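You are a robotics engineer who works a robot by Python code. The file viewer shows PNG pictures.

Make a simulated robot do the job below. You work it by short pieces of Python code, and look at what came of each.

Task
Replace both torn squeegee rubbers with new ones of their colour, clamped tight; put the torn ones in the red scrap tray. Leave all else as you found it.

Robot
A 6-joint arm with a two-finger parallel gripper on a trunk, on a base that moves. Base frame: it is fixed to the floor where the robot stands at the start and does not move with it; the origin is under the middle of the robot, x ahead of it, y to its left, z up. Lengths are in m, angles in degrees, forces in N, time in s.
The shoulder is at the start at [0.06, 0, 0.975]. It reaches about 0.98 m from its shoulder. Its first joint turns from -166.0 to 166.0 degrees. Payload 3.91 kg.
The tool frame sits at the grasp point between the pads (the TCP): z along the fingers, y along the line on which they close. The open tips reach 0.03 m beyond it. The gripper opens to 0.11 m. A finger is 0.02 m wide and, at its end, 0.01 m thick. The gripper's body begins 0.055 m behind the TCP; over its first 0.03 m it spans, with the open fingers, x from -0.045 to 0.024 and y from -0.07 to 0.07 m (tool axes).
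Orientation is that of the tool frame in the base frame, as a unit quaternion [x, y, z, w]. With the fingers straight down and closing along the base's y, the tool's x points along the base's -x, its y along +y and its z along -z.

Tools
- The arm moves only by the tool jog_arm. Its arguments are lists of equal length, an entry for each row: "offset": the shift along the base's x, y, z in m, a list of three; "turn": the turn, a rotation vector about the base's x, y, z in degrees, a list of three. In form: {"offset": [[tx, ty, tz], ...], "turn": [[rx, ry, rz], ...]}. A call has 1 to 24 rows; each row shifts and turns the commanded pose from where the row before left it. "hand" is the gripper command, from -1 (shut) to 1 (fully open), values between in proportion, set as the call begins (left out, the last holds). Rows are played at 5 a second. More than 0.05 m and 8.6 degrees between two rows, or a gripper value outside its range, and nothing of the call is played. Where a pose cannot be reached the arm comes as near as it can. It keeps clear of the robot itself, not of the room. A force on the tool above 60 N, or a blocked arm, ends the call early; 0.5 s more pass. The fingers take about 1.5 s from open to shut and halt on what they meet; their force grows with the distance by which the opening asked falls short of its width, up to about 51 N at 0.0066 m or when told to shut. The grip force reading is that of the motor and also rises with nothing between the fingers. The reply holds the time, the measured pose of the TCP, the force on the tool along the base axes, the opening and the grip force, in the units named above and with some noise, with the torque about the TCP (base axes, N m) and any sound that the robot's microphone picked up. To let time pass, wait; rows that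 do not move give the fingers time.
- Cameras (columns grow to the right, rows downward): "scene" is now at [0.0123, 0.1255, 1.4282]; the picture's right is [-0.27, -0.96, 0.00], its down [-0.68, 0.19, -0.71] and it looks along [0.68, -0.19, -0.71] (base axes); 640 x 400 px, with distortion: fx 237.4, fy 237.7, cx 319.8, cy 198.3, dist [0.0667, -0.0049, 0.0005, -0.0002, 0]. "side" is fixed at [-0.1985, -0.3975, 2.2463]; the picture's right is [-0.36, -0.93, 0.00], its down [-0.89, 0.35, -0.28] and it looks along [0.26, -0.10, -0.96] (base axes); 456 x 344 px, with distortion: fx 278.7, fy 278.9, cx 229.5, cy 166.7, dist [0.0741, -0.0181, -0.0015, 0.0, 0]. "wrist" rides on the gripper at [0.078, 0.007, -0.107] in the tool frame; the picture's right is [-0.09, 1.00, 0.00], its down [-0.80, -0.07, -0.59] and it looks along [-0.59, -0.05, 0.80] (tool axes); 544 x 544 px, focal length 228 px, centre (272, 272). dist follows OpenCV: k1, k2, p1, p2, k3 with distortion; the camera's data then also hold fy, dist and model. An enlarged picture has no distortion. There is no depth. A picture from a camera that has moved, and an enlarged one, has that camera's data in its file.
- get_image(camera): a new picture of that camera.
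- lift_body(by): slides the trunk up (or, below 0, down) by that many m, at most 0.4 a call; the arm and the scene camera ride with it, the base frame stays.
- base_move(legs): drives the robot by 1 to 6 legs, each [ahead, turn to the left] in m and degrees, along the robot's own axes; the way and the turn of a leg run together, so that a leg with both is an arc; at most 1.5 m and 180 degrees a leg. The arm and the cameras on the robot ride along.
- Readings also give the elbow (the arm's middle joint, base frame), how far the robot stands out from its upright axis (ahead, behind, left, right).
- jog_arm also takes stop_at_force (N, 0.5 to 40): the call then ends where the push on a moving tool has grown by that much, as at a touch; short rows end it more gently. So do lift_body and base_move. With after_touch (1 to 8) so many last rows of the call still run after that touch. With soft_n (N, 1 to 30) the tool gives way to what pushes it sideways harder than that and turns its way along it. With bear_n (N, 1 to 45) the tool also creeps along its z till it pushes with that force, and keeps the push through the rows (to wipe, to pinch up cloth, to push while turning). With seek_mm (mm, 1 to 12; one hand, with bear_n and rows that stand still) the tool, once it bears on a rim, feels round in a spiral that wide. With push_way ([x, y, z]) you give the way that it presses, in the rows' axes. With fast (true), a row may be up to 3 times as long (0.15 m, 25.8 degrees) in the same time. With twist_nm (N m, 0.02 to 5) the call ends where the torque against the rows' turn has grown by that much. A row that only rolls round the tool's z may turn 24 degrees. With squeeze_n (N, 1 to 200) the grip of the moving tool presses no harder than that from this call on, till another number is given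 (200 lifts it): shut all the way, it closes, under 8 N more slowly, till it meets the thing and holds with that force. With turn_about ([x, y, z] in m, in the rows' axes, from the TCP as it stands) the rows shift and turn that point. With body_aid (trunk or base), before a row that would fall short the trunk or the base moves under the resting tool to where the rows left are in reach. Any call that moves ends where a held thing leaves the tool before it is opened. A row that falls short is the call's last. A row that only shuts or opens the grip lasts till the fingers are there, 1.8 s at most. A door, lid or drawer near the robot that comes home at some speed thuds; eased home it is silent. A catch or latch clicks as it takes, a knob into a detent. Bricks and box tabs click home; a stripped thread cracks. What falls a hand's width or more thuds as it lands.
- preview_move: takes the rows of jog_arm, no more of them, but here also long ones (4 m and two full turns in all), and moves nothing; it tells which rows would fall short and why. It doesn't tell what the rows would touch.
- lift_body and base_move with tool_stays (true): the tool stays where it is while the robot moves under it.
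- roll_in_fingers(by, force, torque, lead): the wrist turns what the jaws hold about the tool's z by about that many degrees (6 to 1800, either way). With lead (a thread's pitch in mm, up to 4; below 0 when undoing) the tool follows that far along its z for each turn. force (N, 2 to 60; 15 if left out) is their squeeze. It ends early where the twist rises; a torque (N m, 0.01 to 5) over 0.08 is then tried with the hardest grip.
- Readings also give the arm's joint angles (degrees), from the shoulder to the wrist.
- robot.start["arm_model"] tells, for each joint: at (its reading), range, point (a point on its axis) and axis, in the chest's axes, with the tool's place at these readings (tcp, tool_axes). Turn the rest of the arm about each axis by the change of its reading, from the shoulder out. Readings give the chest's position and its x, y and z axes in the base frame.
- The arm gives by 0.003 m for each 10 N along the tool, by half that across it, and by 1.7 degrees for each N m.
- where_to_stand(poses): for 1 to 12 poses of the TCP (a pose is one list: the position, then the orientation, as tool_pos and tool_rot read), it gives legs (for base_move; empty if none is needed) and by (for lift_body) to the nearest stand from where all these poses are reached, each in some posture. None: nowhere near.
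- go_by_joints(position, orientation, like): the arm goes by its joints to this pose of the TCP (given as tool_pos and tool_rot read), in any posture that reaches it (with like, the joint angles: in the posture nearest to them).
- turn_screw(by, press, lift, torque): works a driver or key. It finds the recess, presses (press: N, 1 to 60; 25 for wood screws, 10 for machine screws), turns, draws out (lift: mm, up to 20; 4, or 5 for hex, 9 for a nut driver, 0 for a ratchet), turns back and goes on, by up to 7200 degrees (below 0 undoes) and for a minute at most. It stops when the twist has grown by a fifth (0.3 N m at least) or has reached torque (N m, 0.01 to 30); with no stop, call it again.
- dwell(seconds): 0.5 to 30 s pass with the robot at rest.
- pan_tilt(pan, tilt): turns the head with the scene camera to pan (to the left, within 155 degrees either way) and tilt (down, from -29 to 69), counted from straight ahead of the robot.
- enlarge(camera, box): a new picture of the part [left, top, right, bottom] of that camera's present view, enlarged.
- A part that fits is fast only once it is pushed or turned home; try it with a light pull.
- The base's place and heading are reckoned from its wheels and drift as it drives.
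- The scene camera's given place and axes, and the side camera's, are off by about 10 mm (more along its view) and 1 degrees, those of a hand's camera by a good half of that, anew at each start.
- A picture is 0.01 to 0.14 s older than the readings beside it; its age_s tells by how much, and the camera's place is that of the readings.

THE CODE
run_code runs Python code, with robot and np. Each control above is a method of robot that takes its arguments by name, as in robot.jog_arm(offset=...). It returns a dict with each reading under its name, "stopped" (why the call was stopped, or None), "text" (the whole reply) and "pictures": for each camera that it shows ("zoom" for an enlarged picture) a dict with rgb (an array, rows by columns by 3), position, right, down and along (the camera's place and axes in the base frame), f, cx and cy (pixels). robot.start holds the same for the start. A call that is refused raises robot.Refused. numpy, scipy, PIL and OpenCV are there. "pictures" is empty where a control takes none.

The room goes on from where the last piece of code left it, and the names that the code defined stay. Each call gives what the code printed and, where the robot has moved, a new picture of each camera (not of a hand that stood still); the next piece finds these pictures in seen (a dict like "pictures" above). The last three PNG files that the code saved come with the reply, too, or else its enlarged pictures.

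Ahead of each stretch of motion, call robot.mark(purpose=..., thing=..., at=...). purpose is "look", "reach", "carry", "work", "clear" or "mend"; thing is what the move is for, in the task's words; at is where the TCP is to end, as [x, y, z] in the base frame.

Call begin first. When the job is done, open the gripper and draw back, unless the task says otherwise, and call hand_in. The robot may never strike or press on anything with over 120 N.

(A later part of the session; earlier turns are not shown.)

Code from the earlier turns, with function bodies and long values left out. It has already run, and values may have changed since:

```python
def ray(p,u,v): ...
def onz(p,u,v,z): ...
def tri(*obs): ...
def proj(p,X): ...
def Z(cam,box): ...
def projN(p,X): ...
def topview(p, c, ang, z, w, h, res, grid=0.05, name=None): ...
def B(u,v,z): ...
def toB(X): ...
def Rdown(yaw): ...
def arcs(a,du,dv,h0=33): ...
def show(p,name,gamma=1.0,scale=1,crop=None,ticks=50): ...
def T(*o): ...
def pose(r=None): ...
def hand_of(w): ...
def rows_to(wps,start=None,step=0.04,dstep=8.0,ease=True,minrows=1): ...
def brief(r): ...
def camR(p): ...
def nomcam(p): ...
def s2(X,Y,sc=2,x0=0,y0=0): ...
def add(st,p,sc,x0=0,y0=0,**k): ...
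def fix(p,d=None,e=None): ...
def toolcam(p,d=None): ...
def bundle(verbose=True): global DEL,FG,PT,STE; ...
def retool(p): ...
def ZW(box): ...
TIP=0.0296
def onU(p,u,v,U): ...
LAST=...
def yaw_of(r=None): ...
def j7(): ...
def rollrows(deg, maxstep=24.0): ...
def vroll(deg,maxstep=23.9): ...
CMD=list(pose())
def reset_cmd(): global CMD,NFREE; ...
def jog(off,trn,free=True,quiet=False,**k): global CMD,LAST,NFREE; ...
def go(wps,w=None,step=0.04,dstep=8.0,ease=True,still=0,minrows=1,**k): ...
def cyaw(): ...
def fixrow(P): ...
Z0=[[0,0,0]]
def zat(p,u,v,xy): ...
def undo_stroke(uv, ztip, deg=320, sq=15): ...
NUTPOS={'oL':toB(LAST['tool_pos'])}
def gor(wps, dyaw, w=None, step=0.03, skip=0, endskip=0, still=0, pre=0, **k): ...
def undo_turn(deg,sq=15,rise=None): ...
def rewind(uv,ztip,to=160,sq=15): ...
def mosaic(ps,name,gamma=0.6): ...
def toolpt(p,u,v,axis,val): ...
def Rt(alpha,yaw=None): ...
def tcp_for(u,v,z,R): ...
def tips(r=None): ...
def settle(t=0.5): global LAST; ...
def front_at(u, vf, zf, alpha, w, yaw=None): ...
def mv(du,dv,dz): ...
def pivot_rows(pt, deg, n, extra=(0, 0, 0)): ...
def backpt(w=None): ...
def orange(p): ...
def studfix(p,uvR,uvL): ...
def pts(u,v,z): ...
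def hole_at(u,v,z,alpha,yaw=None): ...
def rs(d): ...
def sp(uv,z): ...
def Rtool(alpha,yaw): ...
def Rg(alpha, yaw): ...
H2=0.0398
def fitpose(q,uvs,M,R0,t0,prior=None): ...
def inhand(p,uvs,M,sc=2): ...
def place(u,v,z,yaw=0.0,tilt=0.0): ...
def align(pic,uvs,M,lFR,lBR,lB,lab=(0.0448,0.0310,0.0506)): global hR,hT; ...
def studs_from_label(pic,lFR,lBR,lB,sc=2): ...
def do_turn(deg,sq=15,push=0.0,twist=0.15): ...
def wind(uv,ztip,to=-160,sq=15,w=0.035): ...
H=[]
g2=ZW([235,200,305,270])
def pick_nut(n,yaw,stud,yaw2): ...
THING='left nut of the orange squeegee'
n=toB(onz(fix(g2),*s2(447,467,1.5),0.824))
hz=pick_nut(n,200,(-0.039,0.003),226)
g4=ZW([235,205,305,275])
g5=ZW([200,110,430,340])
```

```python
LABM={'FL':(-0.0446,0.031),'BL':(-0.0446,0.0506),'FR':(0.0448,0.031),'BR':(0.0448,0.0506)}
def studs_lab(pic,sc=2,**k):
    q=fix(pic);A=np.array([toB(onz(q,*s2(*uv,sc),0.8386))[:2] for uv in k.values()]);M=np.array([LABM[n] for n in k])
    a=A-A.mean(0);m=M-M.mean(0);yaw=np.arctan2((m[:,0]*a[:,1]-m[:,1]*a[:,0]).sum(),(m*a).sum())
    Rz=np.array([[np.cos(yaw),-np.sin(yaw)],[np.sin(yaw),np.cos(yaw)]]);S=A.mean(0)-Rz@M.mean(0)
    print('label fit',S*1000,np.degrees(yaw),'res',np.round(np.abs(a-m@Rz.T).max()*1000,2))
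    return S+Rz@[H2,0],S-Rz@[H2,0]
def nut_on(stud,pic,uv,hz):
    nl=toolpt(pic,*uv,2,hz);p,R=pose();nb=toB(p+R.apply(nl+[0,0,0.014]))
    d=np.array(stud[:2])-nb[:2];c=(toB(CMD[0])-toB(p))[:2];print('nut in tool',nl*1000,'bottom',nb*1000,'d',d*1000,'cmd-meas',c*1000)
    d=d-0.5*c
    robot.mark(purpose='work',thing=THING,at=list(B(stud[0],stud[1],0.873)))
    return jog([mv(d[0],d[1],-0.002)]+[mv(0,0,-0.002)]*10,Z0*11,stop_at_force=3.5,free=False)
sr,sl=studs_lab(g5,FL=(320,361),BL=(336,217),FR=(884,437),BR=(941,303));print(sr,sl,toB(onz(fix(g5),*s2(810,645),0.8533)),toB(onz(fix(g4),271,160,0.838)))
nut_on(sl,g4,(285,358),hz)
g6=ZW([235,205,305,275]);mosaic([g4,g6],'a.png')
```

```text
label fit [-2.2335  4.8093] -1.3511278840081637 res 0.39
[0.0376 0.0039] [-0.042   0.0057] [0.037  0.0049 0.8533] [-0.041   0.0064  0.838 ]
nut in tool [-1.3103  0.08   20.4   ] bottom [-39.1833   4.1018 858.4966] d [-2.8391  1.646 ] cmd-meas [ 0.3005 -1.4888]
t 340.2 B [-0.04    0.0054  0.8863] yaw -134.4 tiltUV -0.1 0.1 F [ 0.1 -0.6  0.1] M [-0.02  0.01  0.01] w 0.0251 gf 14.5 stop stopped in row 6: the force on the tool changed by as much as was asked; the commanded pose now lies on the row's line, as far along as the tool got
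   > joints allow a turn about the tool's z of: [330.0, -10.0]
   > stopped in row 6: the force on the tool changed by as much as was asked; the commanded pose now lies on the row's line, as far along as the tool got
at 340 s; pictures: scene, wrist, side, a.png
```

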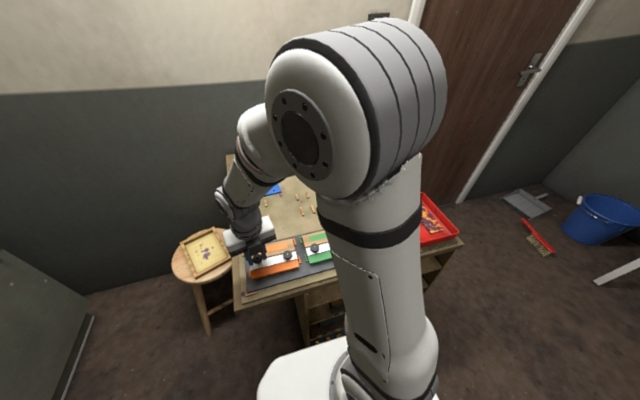

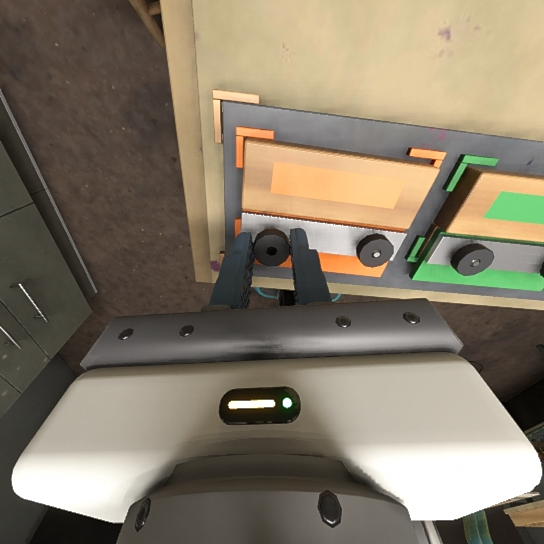

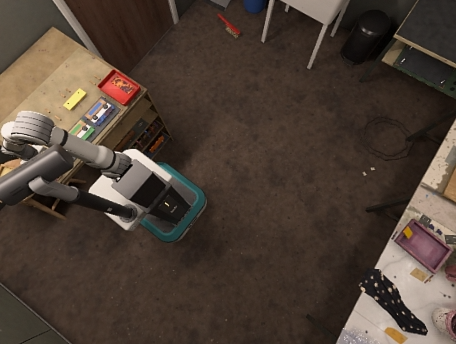

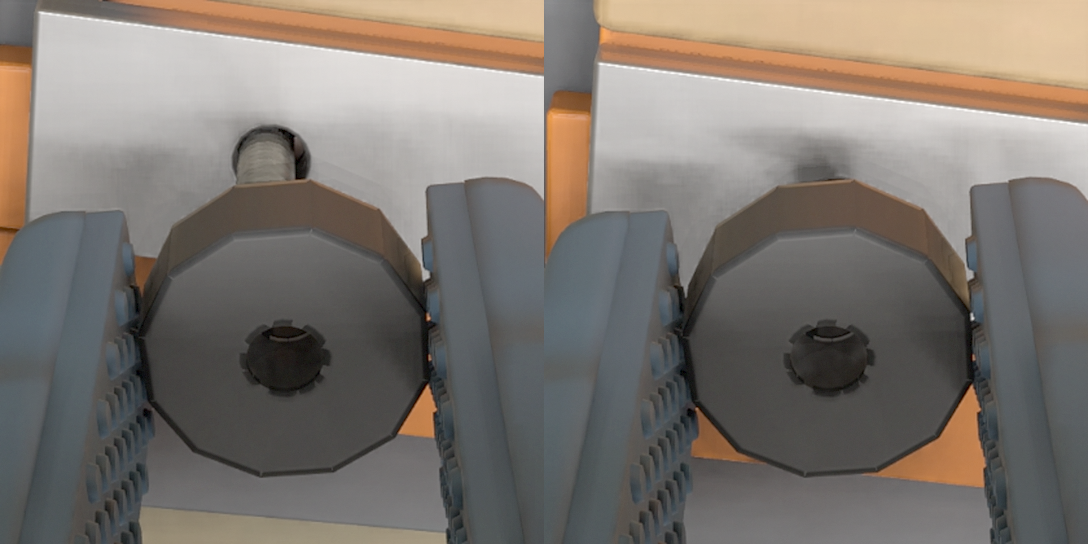

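```python
g5=ZW([200,110,430,340]);show(g5,'b.png',0.7,2)
print(toB(g5['pos0'])-toB(g5['position']))
```

```text
[-0.0028  0.0001 -0.0005]
at 340 s; pictures: b.png
```

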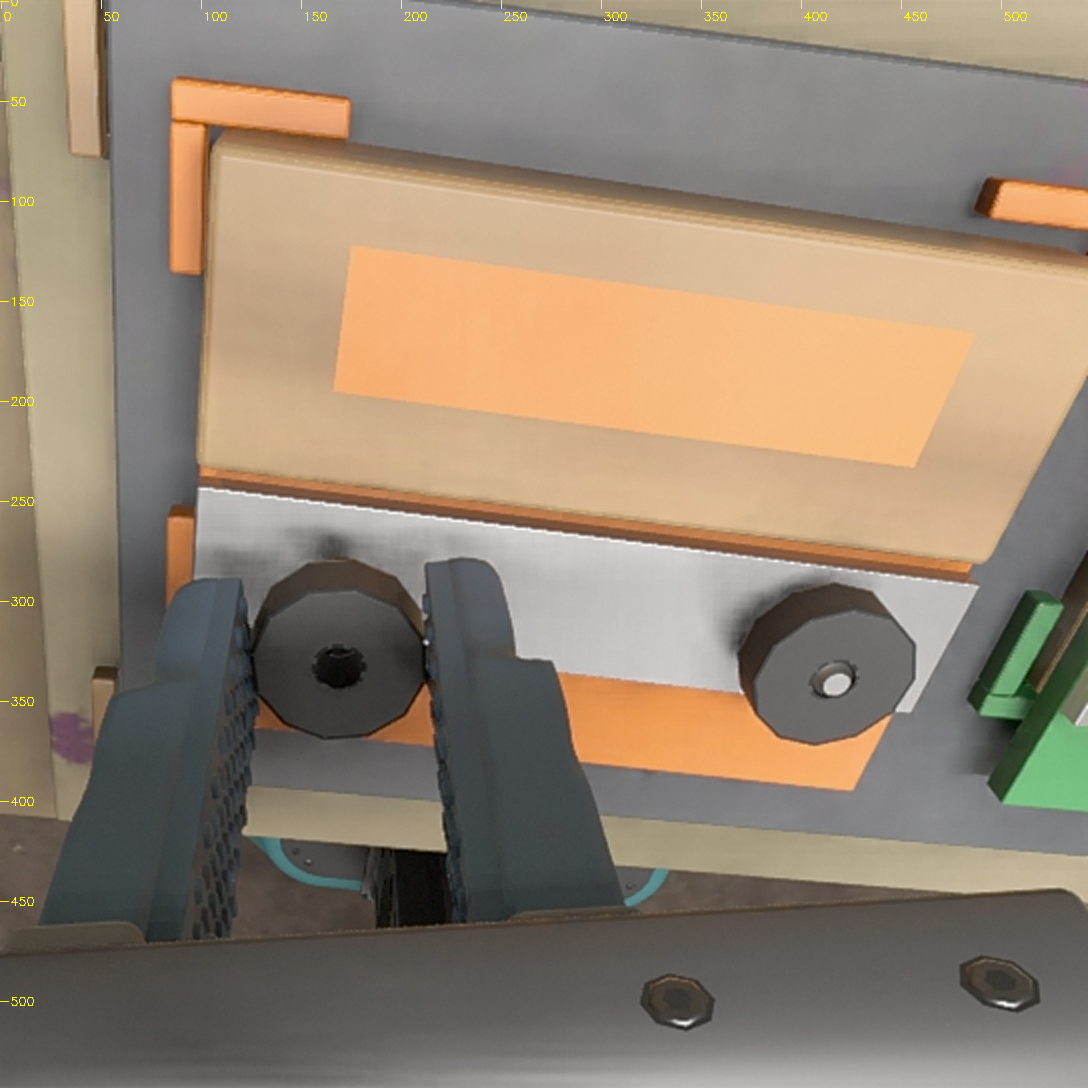

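```python
sr,sl=studs_lab(g5,FL=(333,392),BL=(351,245),FR=(914,467),BR=(975,333));print(sr,sl,toB(onz(fix(g5),*s2(837,684),0.8533)))
nl=toolpt(g6,285,358,2,hz);p,R=pose();print(toB(p+R.apply(nl+[0,0,0.014])))
print('bar corner',toB(onz(fix(g6),597-544,63,0.838)),'before',toB(onz(fix(g4),39,12,0.838)),'hole before',toB(onz(fix(g4),271,160,0.838)),'stud sides before',toB(onz(fix(g4),238,165,0.839)),toB(onz(fix(g4),295,165,0.839)))
```

```text
label fit [-0.1041  2.7032] -1.344323213518361 res 0.18
[0.0397 0.0018] [-0.0399  0.0036] [0.0397 0.0019 0.8533]
[-0.0397  0.0042  0.8519]
bar corner [-0.0633  0.0173  0.838 ] before [-0.0649  0.0195  0.838 ] hole before [-0.041   0.0064  0.838 ] stud sides before [-0.0443  0.006   0.839 ] [-0.0386  0.0066  0.839 ]
at 340 s; pictures: none, as the robot has not moved
```

```python
jog([mv(-0.0002,-0.0006,-0.0005)]+[mv(0,0,-0.0015)]*9,Z0*10,stop_at_force=6,free=False)
g6=ZW([235,205,305,275]);mosaic([g4,g6],'a.png')
```

```text
t 341.6 B [-0.0416  0.0065  0.8849] yaw -134.4 tiltUV -0.1 0.1 F [ 0.2 -0.2 -0.2] M [-0.03 -0.03 -0.03] w 0.0251 gf 14.8 stop stopped in row 4: the force on the tool changed by as much as was asked; the commanded pose now lies on the row's line, as far along as the tool got
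   > joints allow a turn about the tool's z of: [330.0, -10.0]
   > stopped in row 4: the force on the tool changed by as much as was asked; the commanded pose now lies on the row's line, as far along as the tool got
at 342 s; pictures: scene, wrist, side, a.png
```

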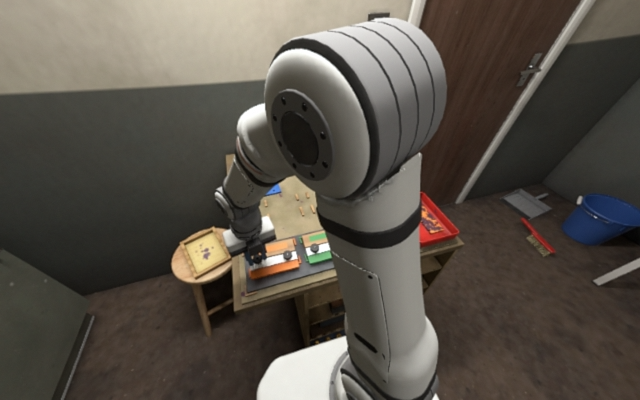

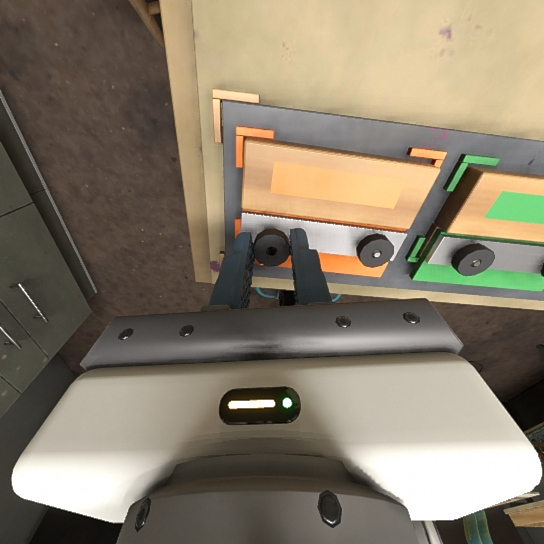

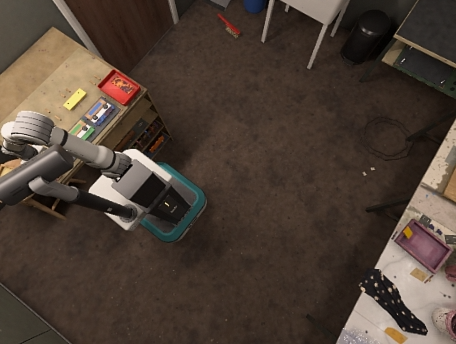

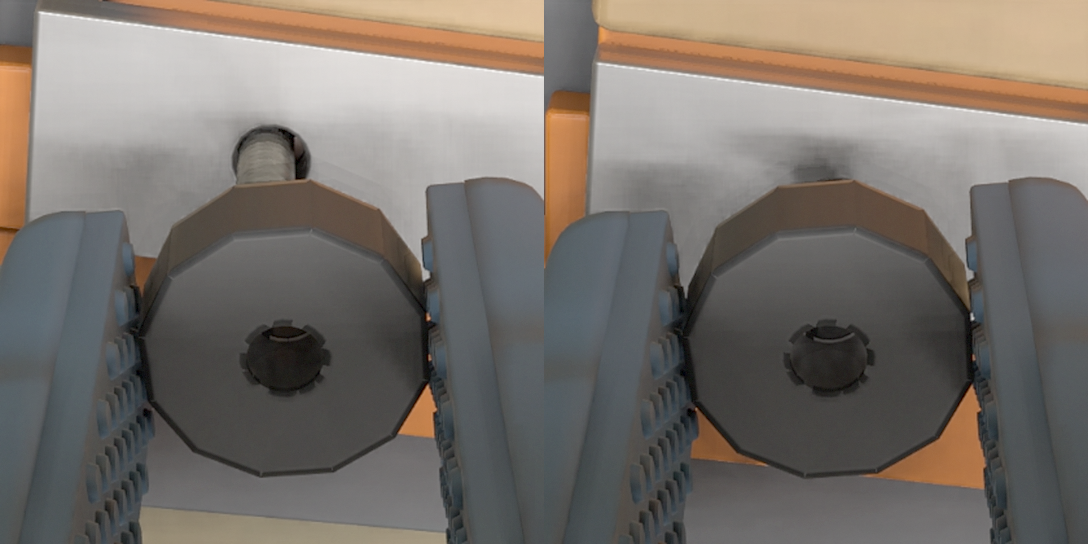

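```python
jog(Z0*3,Z0*3,bear_n=5,seek_mm=2.5,free=False)
g6=ZW([235,205,305,275]);mosaic([g4,g6],'a.png')
```

```text
t 349.6 B [-0.0375  0.006   0.8751] yaw -134.2 tiltUV -0.2 -0.1 F [-0.2 -0.7  1.1] M [-0.03 -0.01 -0.01] w 0.0251 gf 14.8 stop stopped in row 3: it sank and bears again, or is held from two sides; the commanded pose is now the measured one
   > mean force: [-0.67, -1.34, 4.03]
   > joints allow a turn about the tool's z of: [330.0, 0.0]
   > the tool went since the first touch: [0.0031, -0.0028, -0.0005]
   > stopped in row 3: it sank and bears again, or is held from two sides; the commanded pose is now the measured one
at 350 s; pictures: scene, wrist, side, a.png
```

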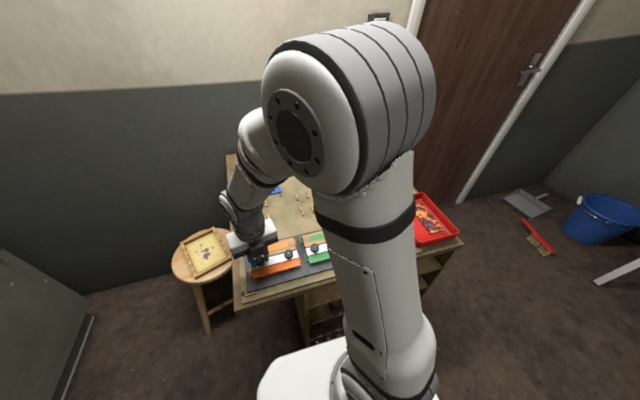

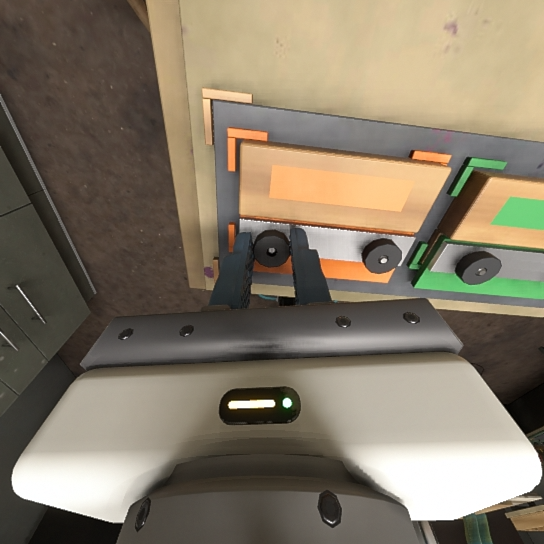

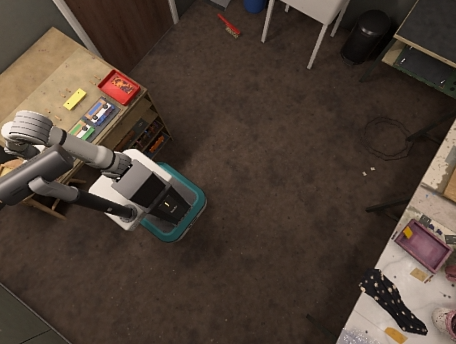

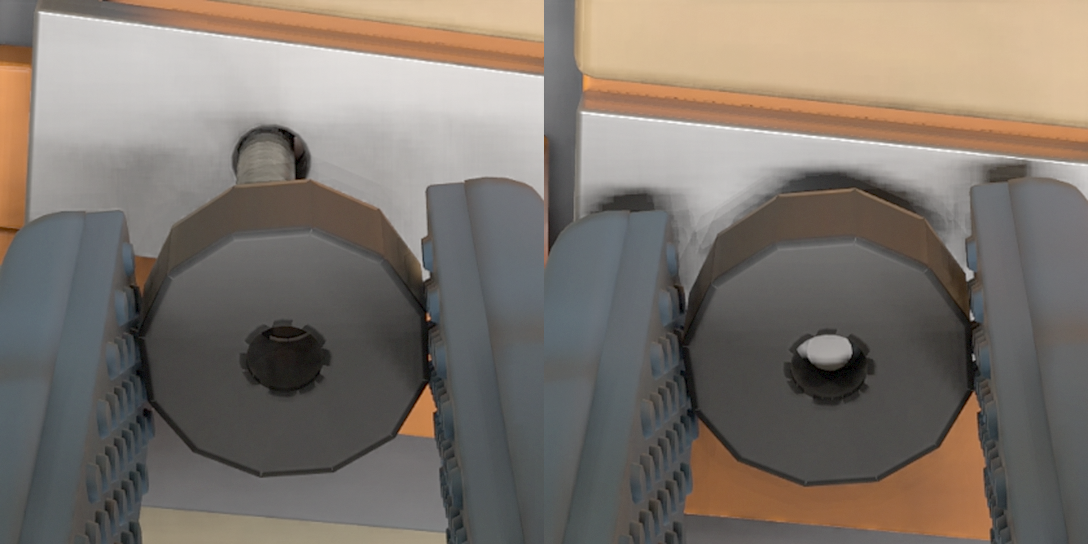

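```python
def screw_on(uv):
    H=[ZW([235,205,305,275])]
    p=pose()[0]
    o1,t1=fixrow(B(uv[0],uv[1],p[2]-0.0009));jog(o1,t1,free=False,quiet=True)
    j0=j7();r=do_turn(165-j7(),sq=18);tot=j7()-j0
    for zt in (0.8448,0.844,0.8432):
        if r['stopped']: break
        wind(uv,zt,to=max(j7()-330,-167),sq=22);j0=j7()
        r=do_turn(165-j7(),sq=22);tot+=j7()-j0;H.append(ZW([235,205,305,275]))
    print('turned',tot);mosaic(H[:4],'a.png');return r
def tighten(uv):
    wind(uv,0.8428,to=j7()-240,sq=45);j0=j7()
    o2,t2=vroll(-80,16);o3,t3=vroll(-152,8)
    r=jog(o2+o3,t2+t3,free=False,twist_nm=0.2);print('turned',j7()-j0)
    if not r['stopped']: return r
    for i in range(7):
        r=jog([[0,0,0]],[[0,0,-5]],free=False,quiet=True);print(r['moment'][2],end=' ')
        if r['moment'][2]>0.32: break
    brief(r);print('turned',j7()-j0);return r
r=screw_on((-0.0395,0.002))
```

```text
t 353.2 B [-0.0387  0.0026  0.8751] yaw -103.1 tiltUV -0.0 0.3 F [1.1 0.6 3.4] M [-0.03 -0.04  0.01] w 0.0251 gf 14.8 stop None
   > joints allow a turn about the tool's z of: [0.0, -330.0]
t 362.1 B [-0.0387  0.0033  0.8725] yaw -102.3 tiltUV -0.0 0.1 F [-0.2  1.2  0.3] M [ 0.02 -0.01  0.03] w 0.0241 gf 19.6 stop None
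   > joints allow a turn about the tool's z of: [0.0, -330.0]
t 370.9 B [-0.0415  0.001   0.8705] yaw -102.7 tiltUV -0.0 0.1 F [-0.6  0.7  3.7] M [-0.02  0.03  0.05] w 0.0234 gf 18.5 stop None
   > joints allow a turn about the tool's z of: [0.0, -330.0]
t 379.5 B [-0.0399  0.0023  0.8711] yaw -102.6 tiltUV 0.1 -0.2 F [-0.1  0.2  0.2] M [ 0.04 -0.01  0.04] w 0.0247 gf 20.1 stop None
   > joints allow a turn about the tool's z of: [0.0, -330.0]
WARN camera pose differs 0.003117006576124453
turned 1319.1
at 379 s; pictures: scene, wrist, side, a.png
```

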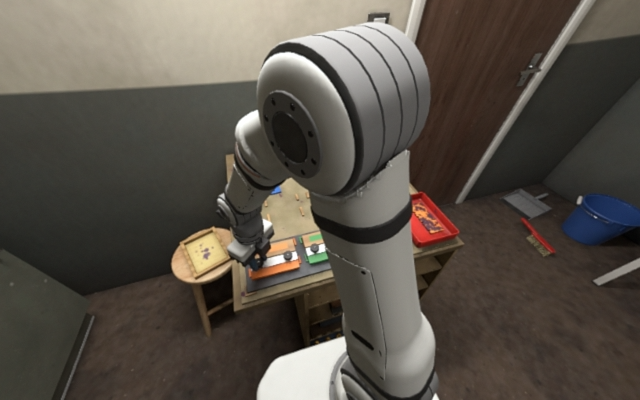

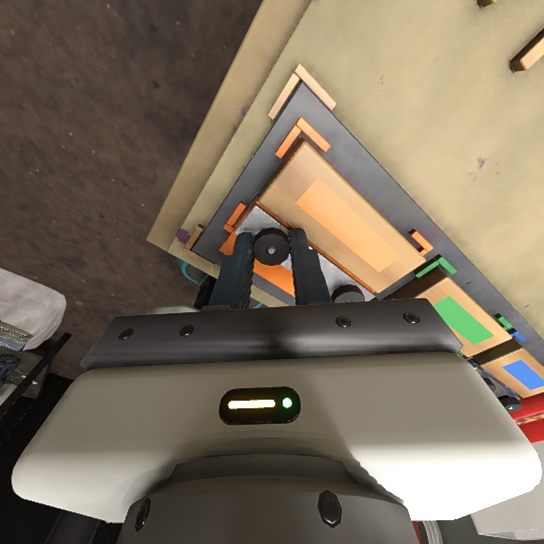

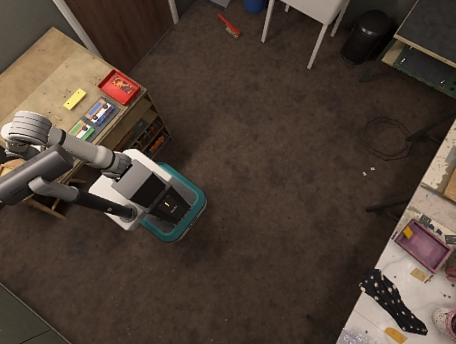

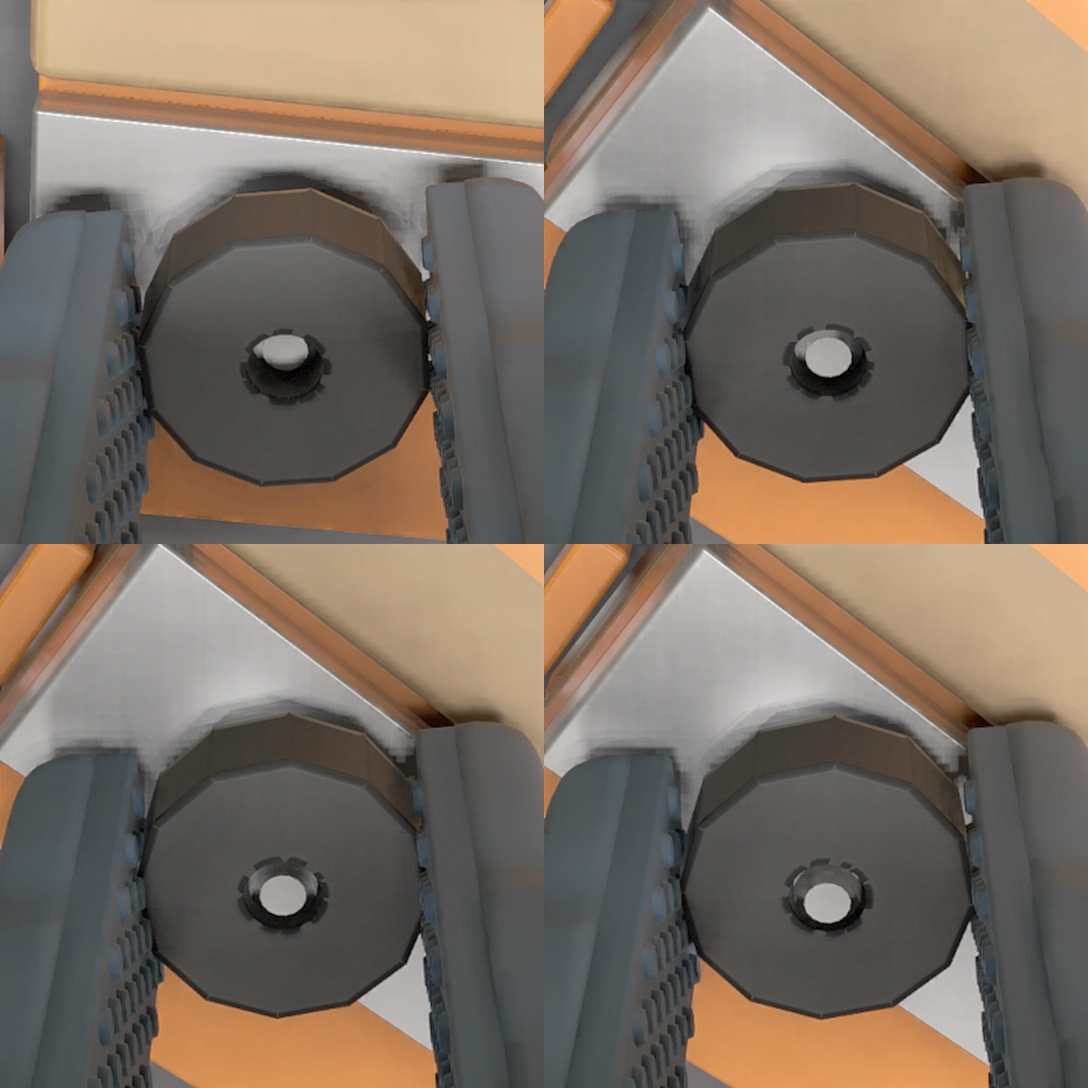

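```python
r=tighten((-0.0395,0.002))
show(ZW([200,150,400,330]),'a.png',0.7,1.5)
```

```text
t 387.4 B [-0.0398  0.0021  0.8723] yaw -9.1 tiltUV -0.3 0.1 F [ 0.4 -0.1  1.4] M [-0.06 -0.01  0.  ] w 0.0244 gf 46.2 stop stopped in row 14: the torque grew by the amount asked; the commanded pose is now the measured one
   > joints allow a turn about the tool's z of: [100.0, -240.0]
   > stopped in row 14: the torque grew by the amount asked; the commanded pose is now the measured one
turned 145.89999999999998
0.25 0.3 0.22 0.36 t 390.0 B [-0.0402  0.0034  0.8725] yaw -28.0 tiltUV -0.3 0.0 F [ 0.9 -1.3 -0.5] M [0.03 0.06 0.36] w 0.0244 gf 45.3 stop None
   > joints allow a turn about the tool's z of: [80.0, -260.0]
turned 164.8
at 390 s; pictures: scene, wrist, side, a.png
```

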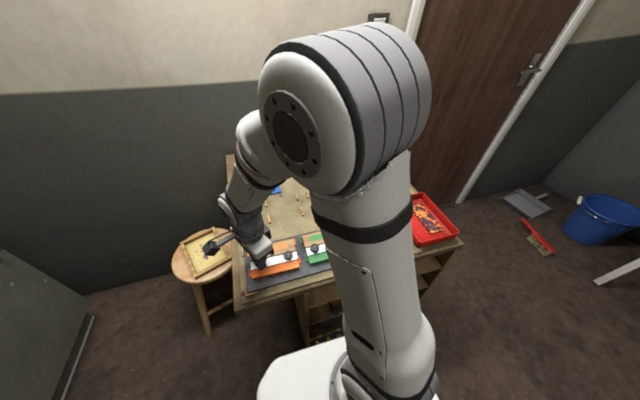

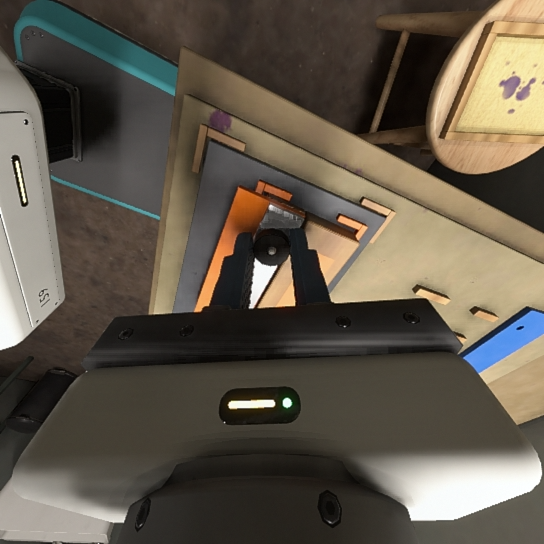

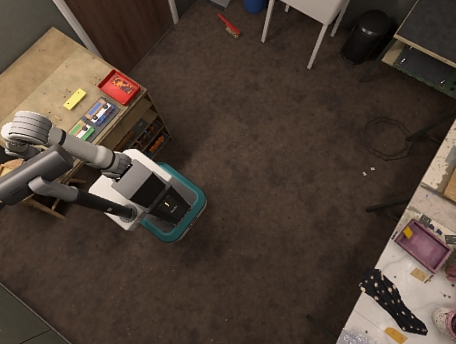

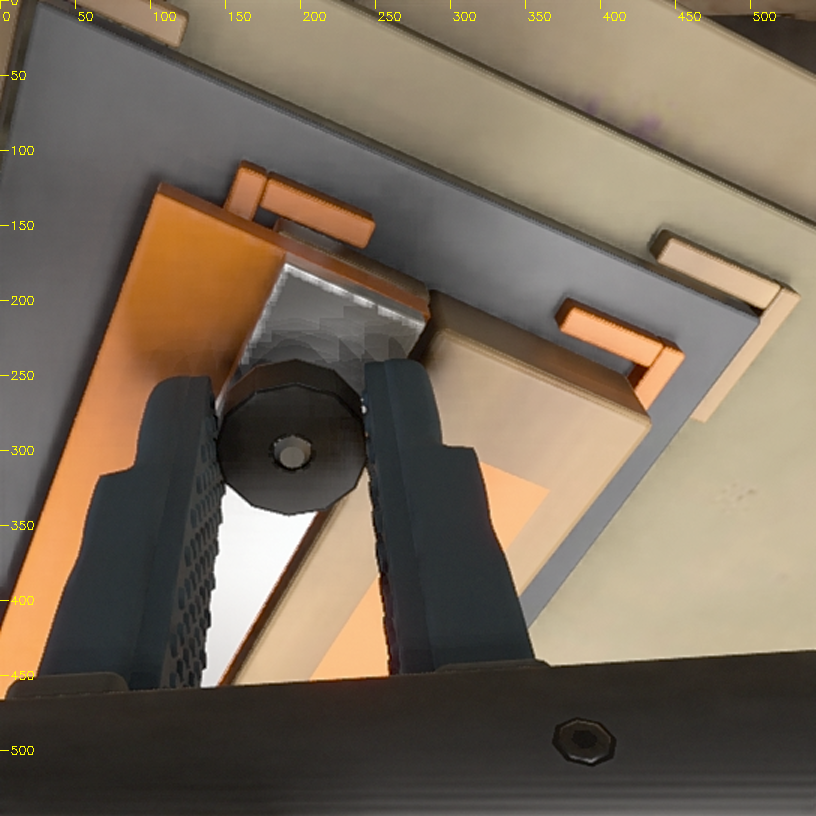

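```python
robot.mark(purpose='clear',thing='left nut of the orange squeegee',at=list(B(-0.04,0.002,0.905)))
jog(Z0*2,Z0*2,hand=hand_of(0.038),free=False,quiet=True)
reset_cmd()
THING='left nut of the blue squeegee'
robot.mark(purpose='reach',thing=THING,at=list(B(0.275,0,0.871)))
p=toB(CMD[0])
go([(B(p[0],p[1],0.9),None),(B(-0.02,0.003,0.915),Rdown(-36)),(B(0.12,0.005,0.92),Rdown(-92)),(B(0.26,0.001,0.915),Rdown(-144)),(B(0.275,0.0005,0.897),Rdown(-150))],step=0.03,dstep=8.3,still=3);print(j7())
k1=ZW([200,110,430,340]);show(k1,'a.png',0.7,2)
s10=Z('scene',[235,230,315,290]);show(s10,'b.png',0.8,1.5)
```

```text
t 395.1 B [ 0.2747 -0.0016  0.8965] yaw -149.8 tiltUV -0.1 0.1 F [-0.3 -0.3  0. ] M [-0.02 -0.01  0.  ] w 0.0385 gf 0.0 stop None
   > mean force: [0.24, -0.01, -0.43]
   > joints allow a turn about the tool's z of: [10.0, -330.0]
161.2
at 395 s; pictures: scene, wrist, side, a.png, b.png
```

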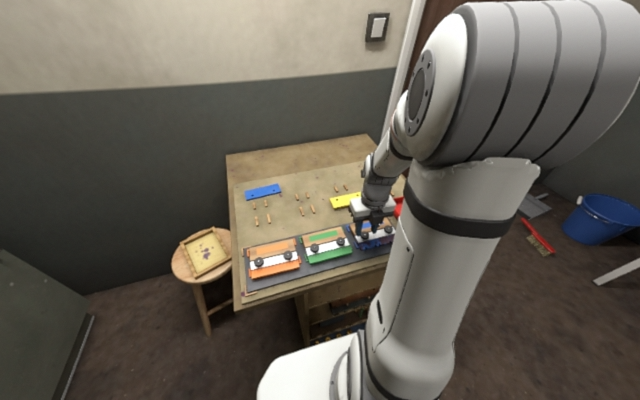

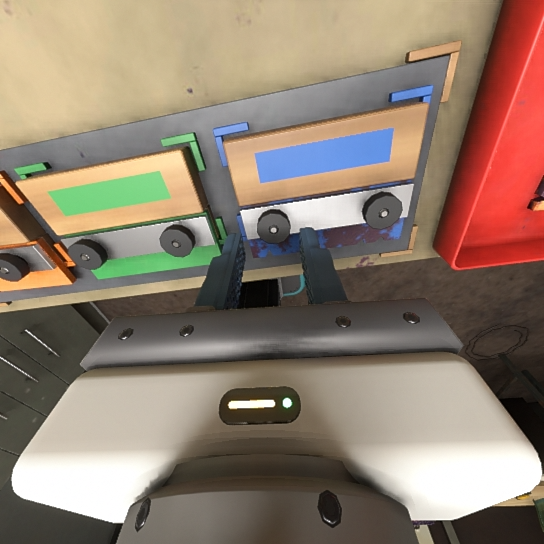

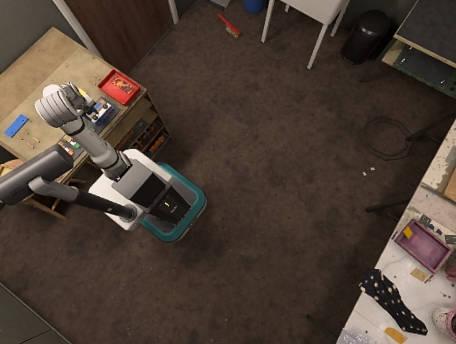

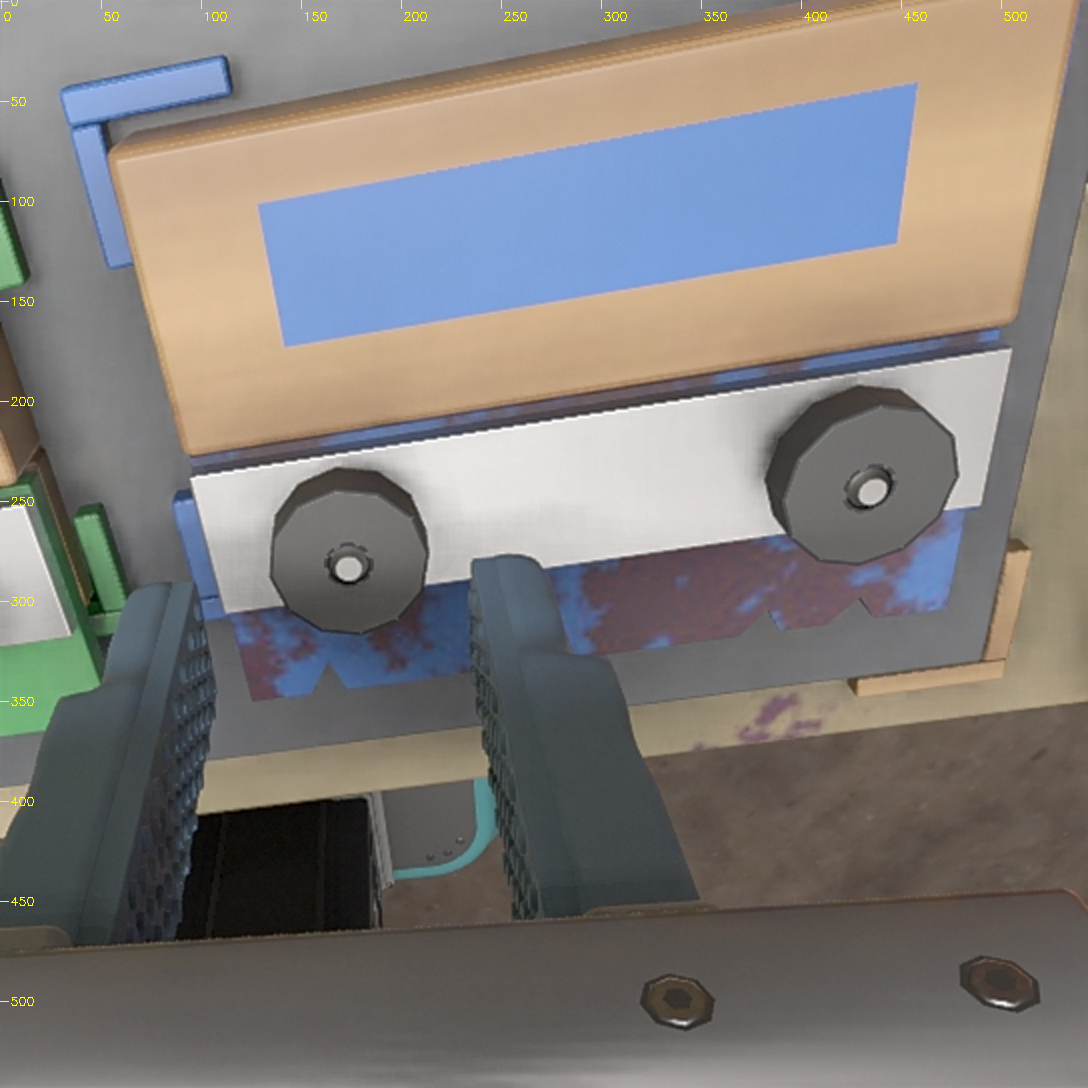

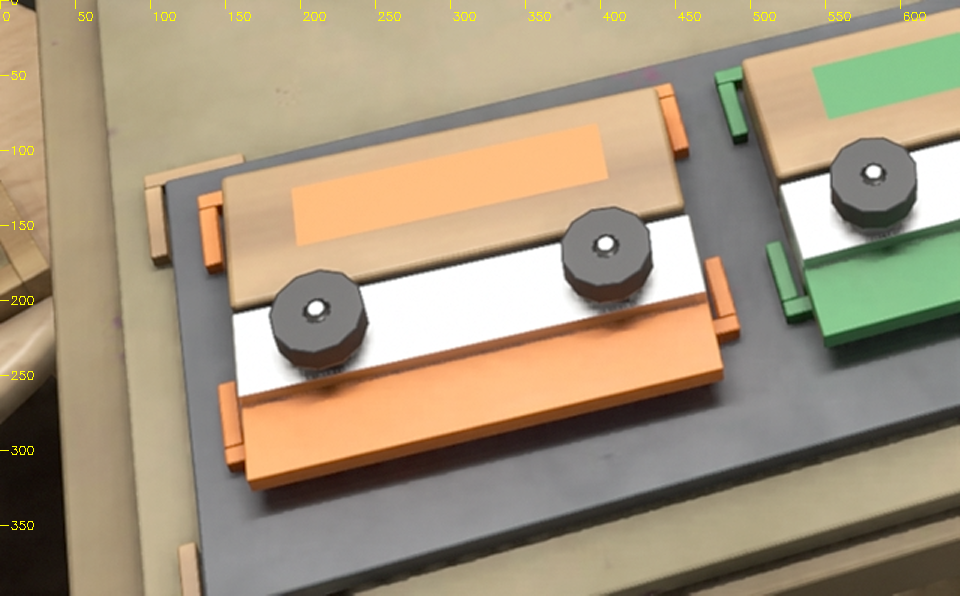

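```python
sr,sl=studs_lab(k1,FL=(285,347),BL=(258,205),FR=(897,243),BR=(917,83))
bL=toB(onz(fix(k1),*s2(348,569),0.8533));bR=toB(onz(fix(k1),*s2(872,491),0.8533));print(sr,sl,bR,bL)
def unscrew(uv):
    go([(B(uv[0],uv[1],0.8415+TIP),Rdown(cyaw()))],step=0.012,quiet=True)
    robot.mark(purpose='work',thing=THING,at=list(B(uv[0],uv[1],0.877)))
    H=[ZW([235,205,305,275])]
    jog(Z0,Z0,hand=-1,squeeze_n=35,free=False)
    j0=j7();r=undo_turn(j7()+165,sq=35);tot=j0-j7()
    if r['stopped']: return r
    for i,zt in enumerate((0.8423,0.843,0.8438,0.8445)):
        p=rewind(uv,zt,to=j7()+330 if j7()<-163 else 165);j0=j7()
        if i==3: H.append(p)
        r=undo_turn(j7()+165,rise=0.0028 if i==3 else None);tot+=j0-j7()
        if r['stopped']: break
    H.append(ZW([235,205,305,275]));mosaic(H,'a.png');print('turned',tot);return r
r=unscrew((bL[0]-0.0003,bL[1]))
```

```text
label fit [316.5609   1.2952] -0.10858129519286756 res 0.27
[0.3564 0.0012] [0.2768 0.0014] [0.3564 0.0011 0.8533] [0.2765 0.0013 0.8533]
t 398.1 B [0.2766 0.0026 0.87  ] yaw -150.2 tiltUV -0.3 -0.0 F [0.6 0.3 0. ] M [ 0.04 -0.01 -0.03] w 0.0248 gf 30.4 stop None
   > mean force: [-0.25, 0.05, -0.08]
   > joints allow a turn about the tool's z of: [10.0, -330.0]
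t 401.4 B [0.2757 0.0023 0.8712] yaw 176.7 tiltUV -0.2 -0.1 F [ 0.7 -0.8  0.9] M [0.02 0.02 0.05] w 0.0248 gf 30.7 stop None
   > joints allow a turn about the tool's z of: [330.0, 0.0]
t 410.1 B [0.2758 0.0017 0.8729] yaw 177.8 tiltUV 0.1 -0.3 F [ 0.8 -1.1  0.6] M [ 0.01  0.   -0.04] w 0.0236 gf 12.2 stop None
   > joints allow a turn about the tool's z of: [330.0, 0.0]
t 418.9 B [0.2757 0.0006 0.8734] yaw 176.9 tiltUV -0.1 -0.2 F [ 0.4 -0.4  0.7] M [ 0.02 -0.   -0.03] w 0.0248 gf 10.4 stop None
   > joints allow a turn about the tool's z of: [330.0, 0.0]
t 427.6 B [0.2756 0.0014 0.8746] yaw 177.1 tiltUV 0.2 -0.1 F [0.7 1.3 0.9] M [ 0.05  0.02 -0.03] w 0.0257 gf 11.3 stop None
   > joints allow a turn about the tool's z of: [330.0, 0.0]
t 436.3 B [0.2753 0.0016 0.8769] yaw 176.9 tiltUV 0.2 0.0 F [ 0.2 -0.8 -0.1] M [-0.   -0.02 -0.03] w 0.0237 gf 10.7 stop None
   > joints allow a turn about the tool's z of: [330.0, 0.0]
turned 1647.1
at 436 s; pictures: scene, wrist, side, a.png
```

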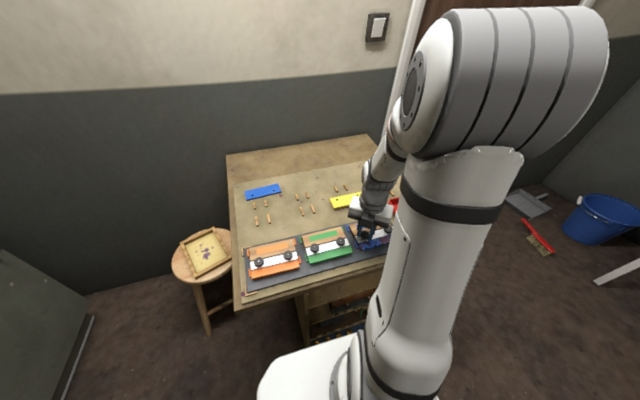

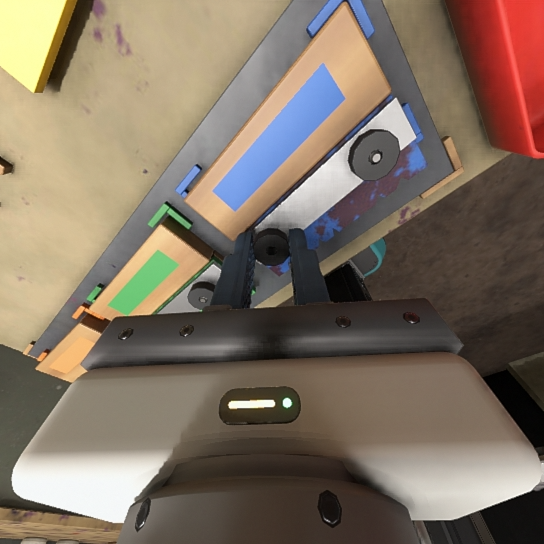

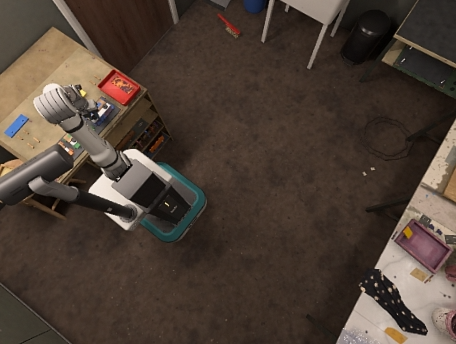

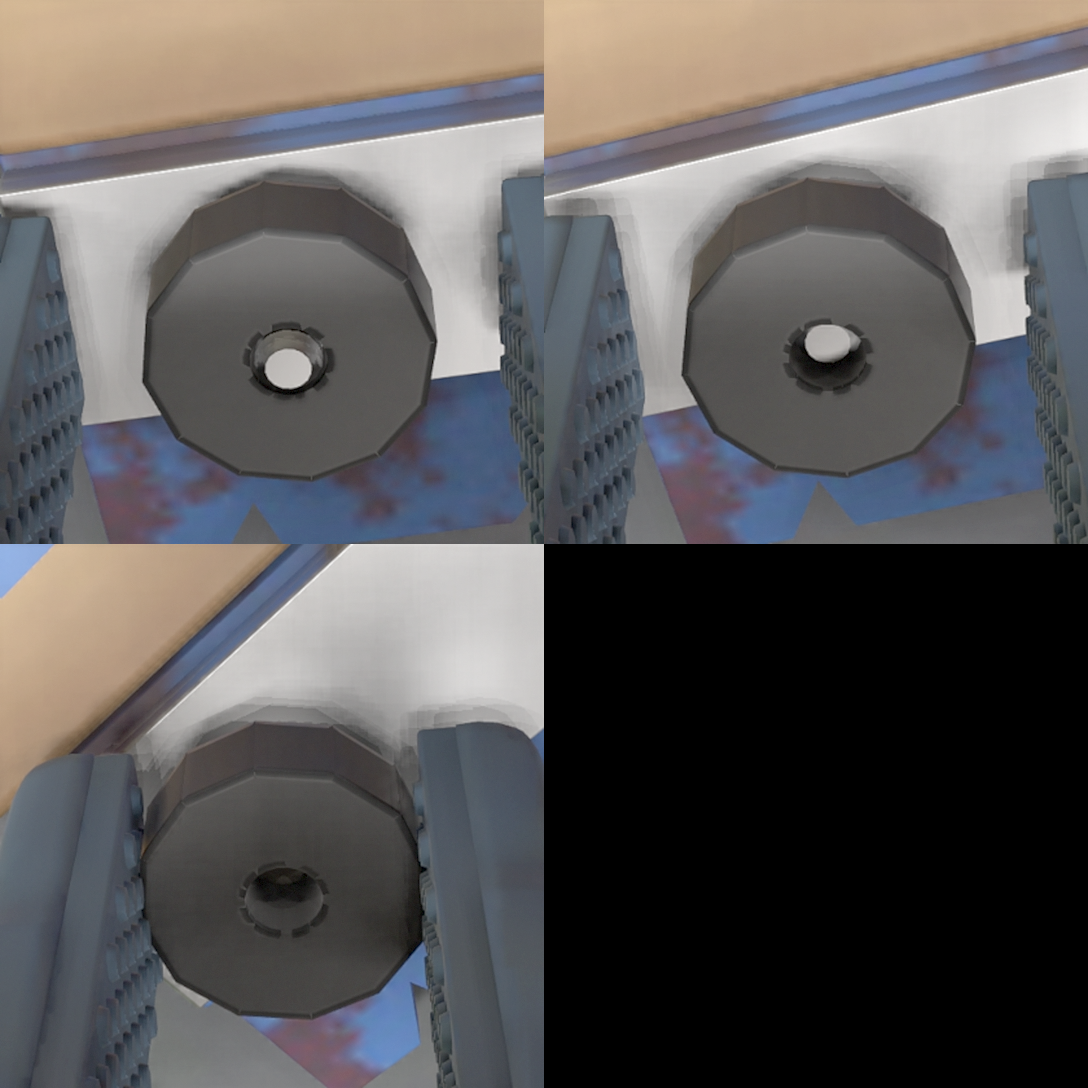

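```python
def set_nut(key,u,v,yaw):
    p=toB(CMD[0]);y0=cyaw()%360;R1=Rdown(yaw)
    robot.mark(purpose='carry',thing=THING,at=list(B(u,v,0.8435)))
    go([(B(p[0],p[1],0.898),None),(B(u,v-0.015,0.898),Rdown(y0+0.9*(yaw-y0))),(B(u,v,0.875),R1),(B(u,v,0.849),R1)],step=0.03,quiet=True)
    go([(B(u,v,0.838),R1)],step=0.002,ease=False,stop_at_force=2.5,free=False)
    robot.mark(purpose='clear',thing=THING,at=list(B(u,v,0.88)))
    jog(Z0,Z0,hand=hand_of(0.036),free=False,quiet=True)
    NUTPOS[key]=toB(LAST['tool_pos']);return ZW([235,205,305,275])
k2=set_nut('bL',0.276,0.117,150);show(k2,'a.png',0.7,1)
THING='right nut of the blue squeegee'
robot.mark(purpose='reach',thing=THING,at=list(B(0.356,0.001,0.871)))
gor([B(0.276,0.117,0.895),B(0.286,0.10,0.905),B(0.346,0.015,0.905),B(0.356,0.001,0.895)],-(163-j7()+14),skip=2,endskip=1,still=3,fast=True);print(j7())
k3=ZW([160,90,380,310]);show(k3,'b.png',0.7,2)
```

```text
t 439.8 B [0.2755 0.1173 0.8429] yaw 150.1 tiltUV 0.3 0.1 F [-0.3 -0.4  1.2] M [ 0.   -0.01 -0.03] w 0.0237 gf 11.0 stop stopped in row 5: the force on the tool changed by as much as was asked; the commanded pose now lies on the row's line, as far along as the tool got
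   > joints allow a turn about the tool's z of: [300.0, -40.0]
   > stopped in row 5: the force on the tool changed by as much as was asked; the commanded pose now lies on the row's line, as far along as the tool got
t 444.5 B [0.3564 0.002  0.8957] yaw -159.3 tiltUV 0.2 -0.1 F [-0.4 -0.2  0.7] M [ 0.05 -0.03  0.01] w 0.0358 gf 0.0 stop None
   > mean force: [-0.09, -0.08, 0.06]
   > joints allow a turn about the tool's z of: [10.0, -330.0]
161.0
WARN camera pose differs 0.0031861919395061336
at 445 s; pictures: scene, wrist, side, a.png, b.png
```

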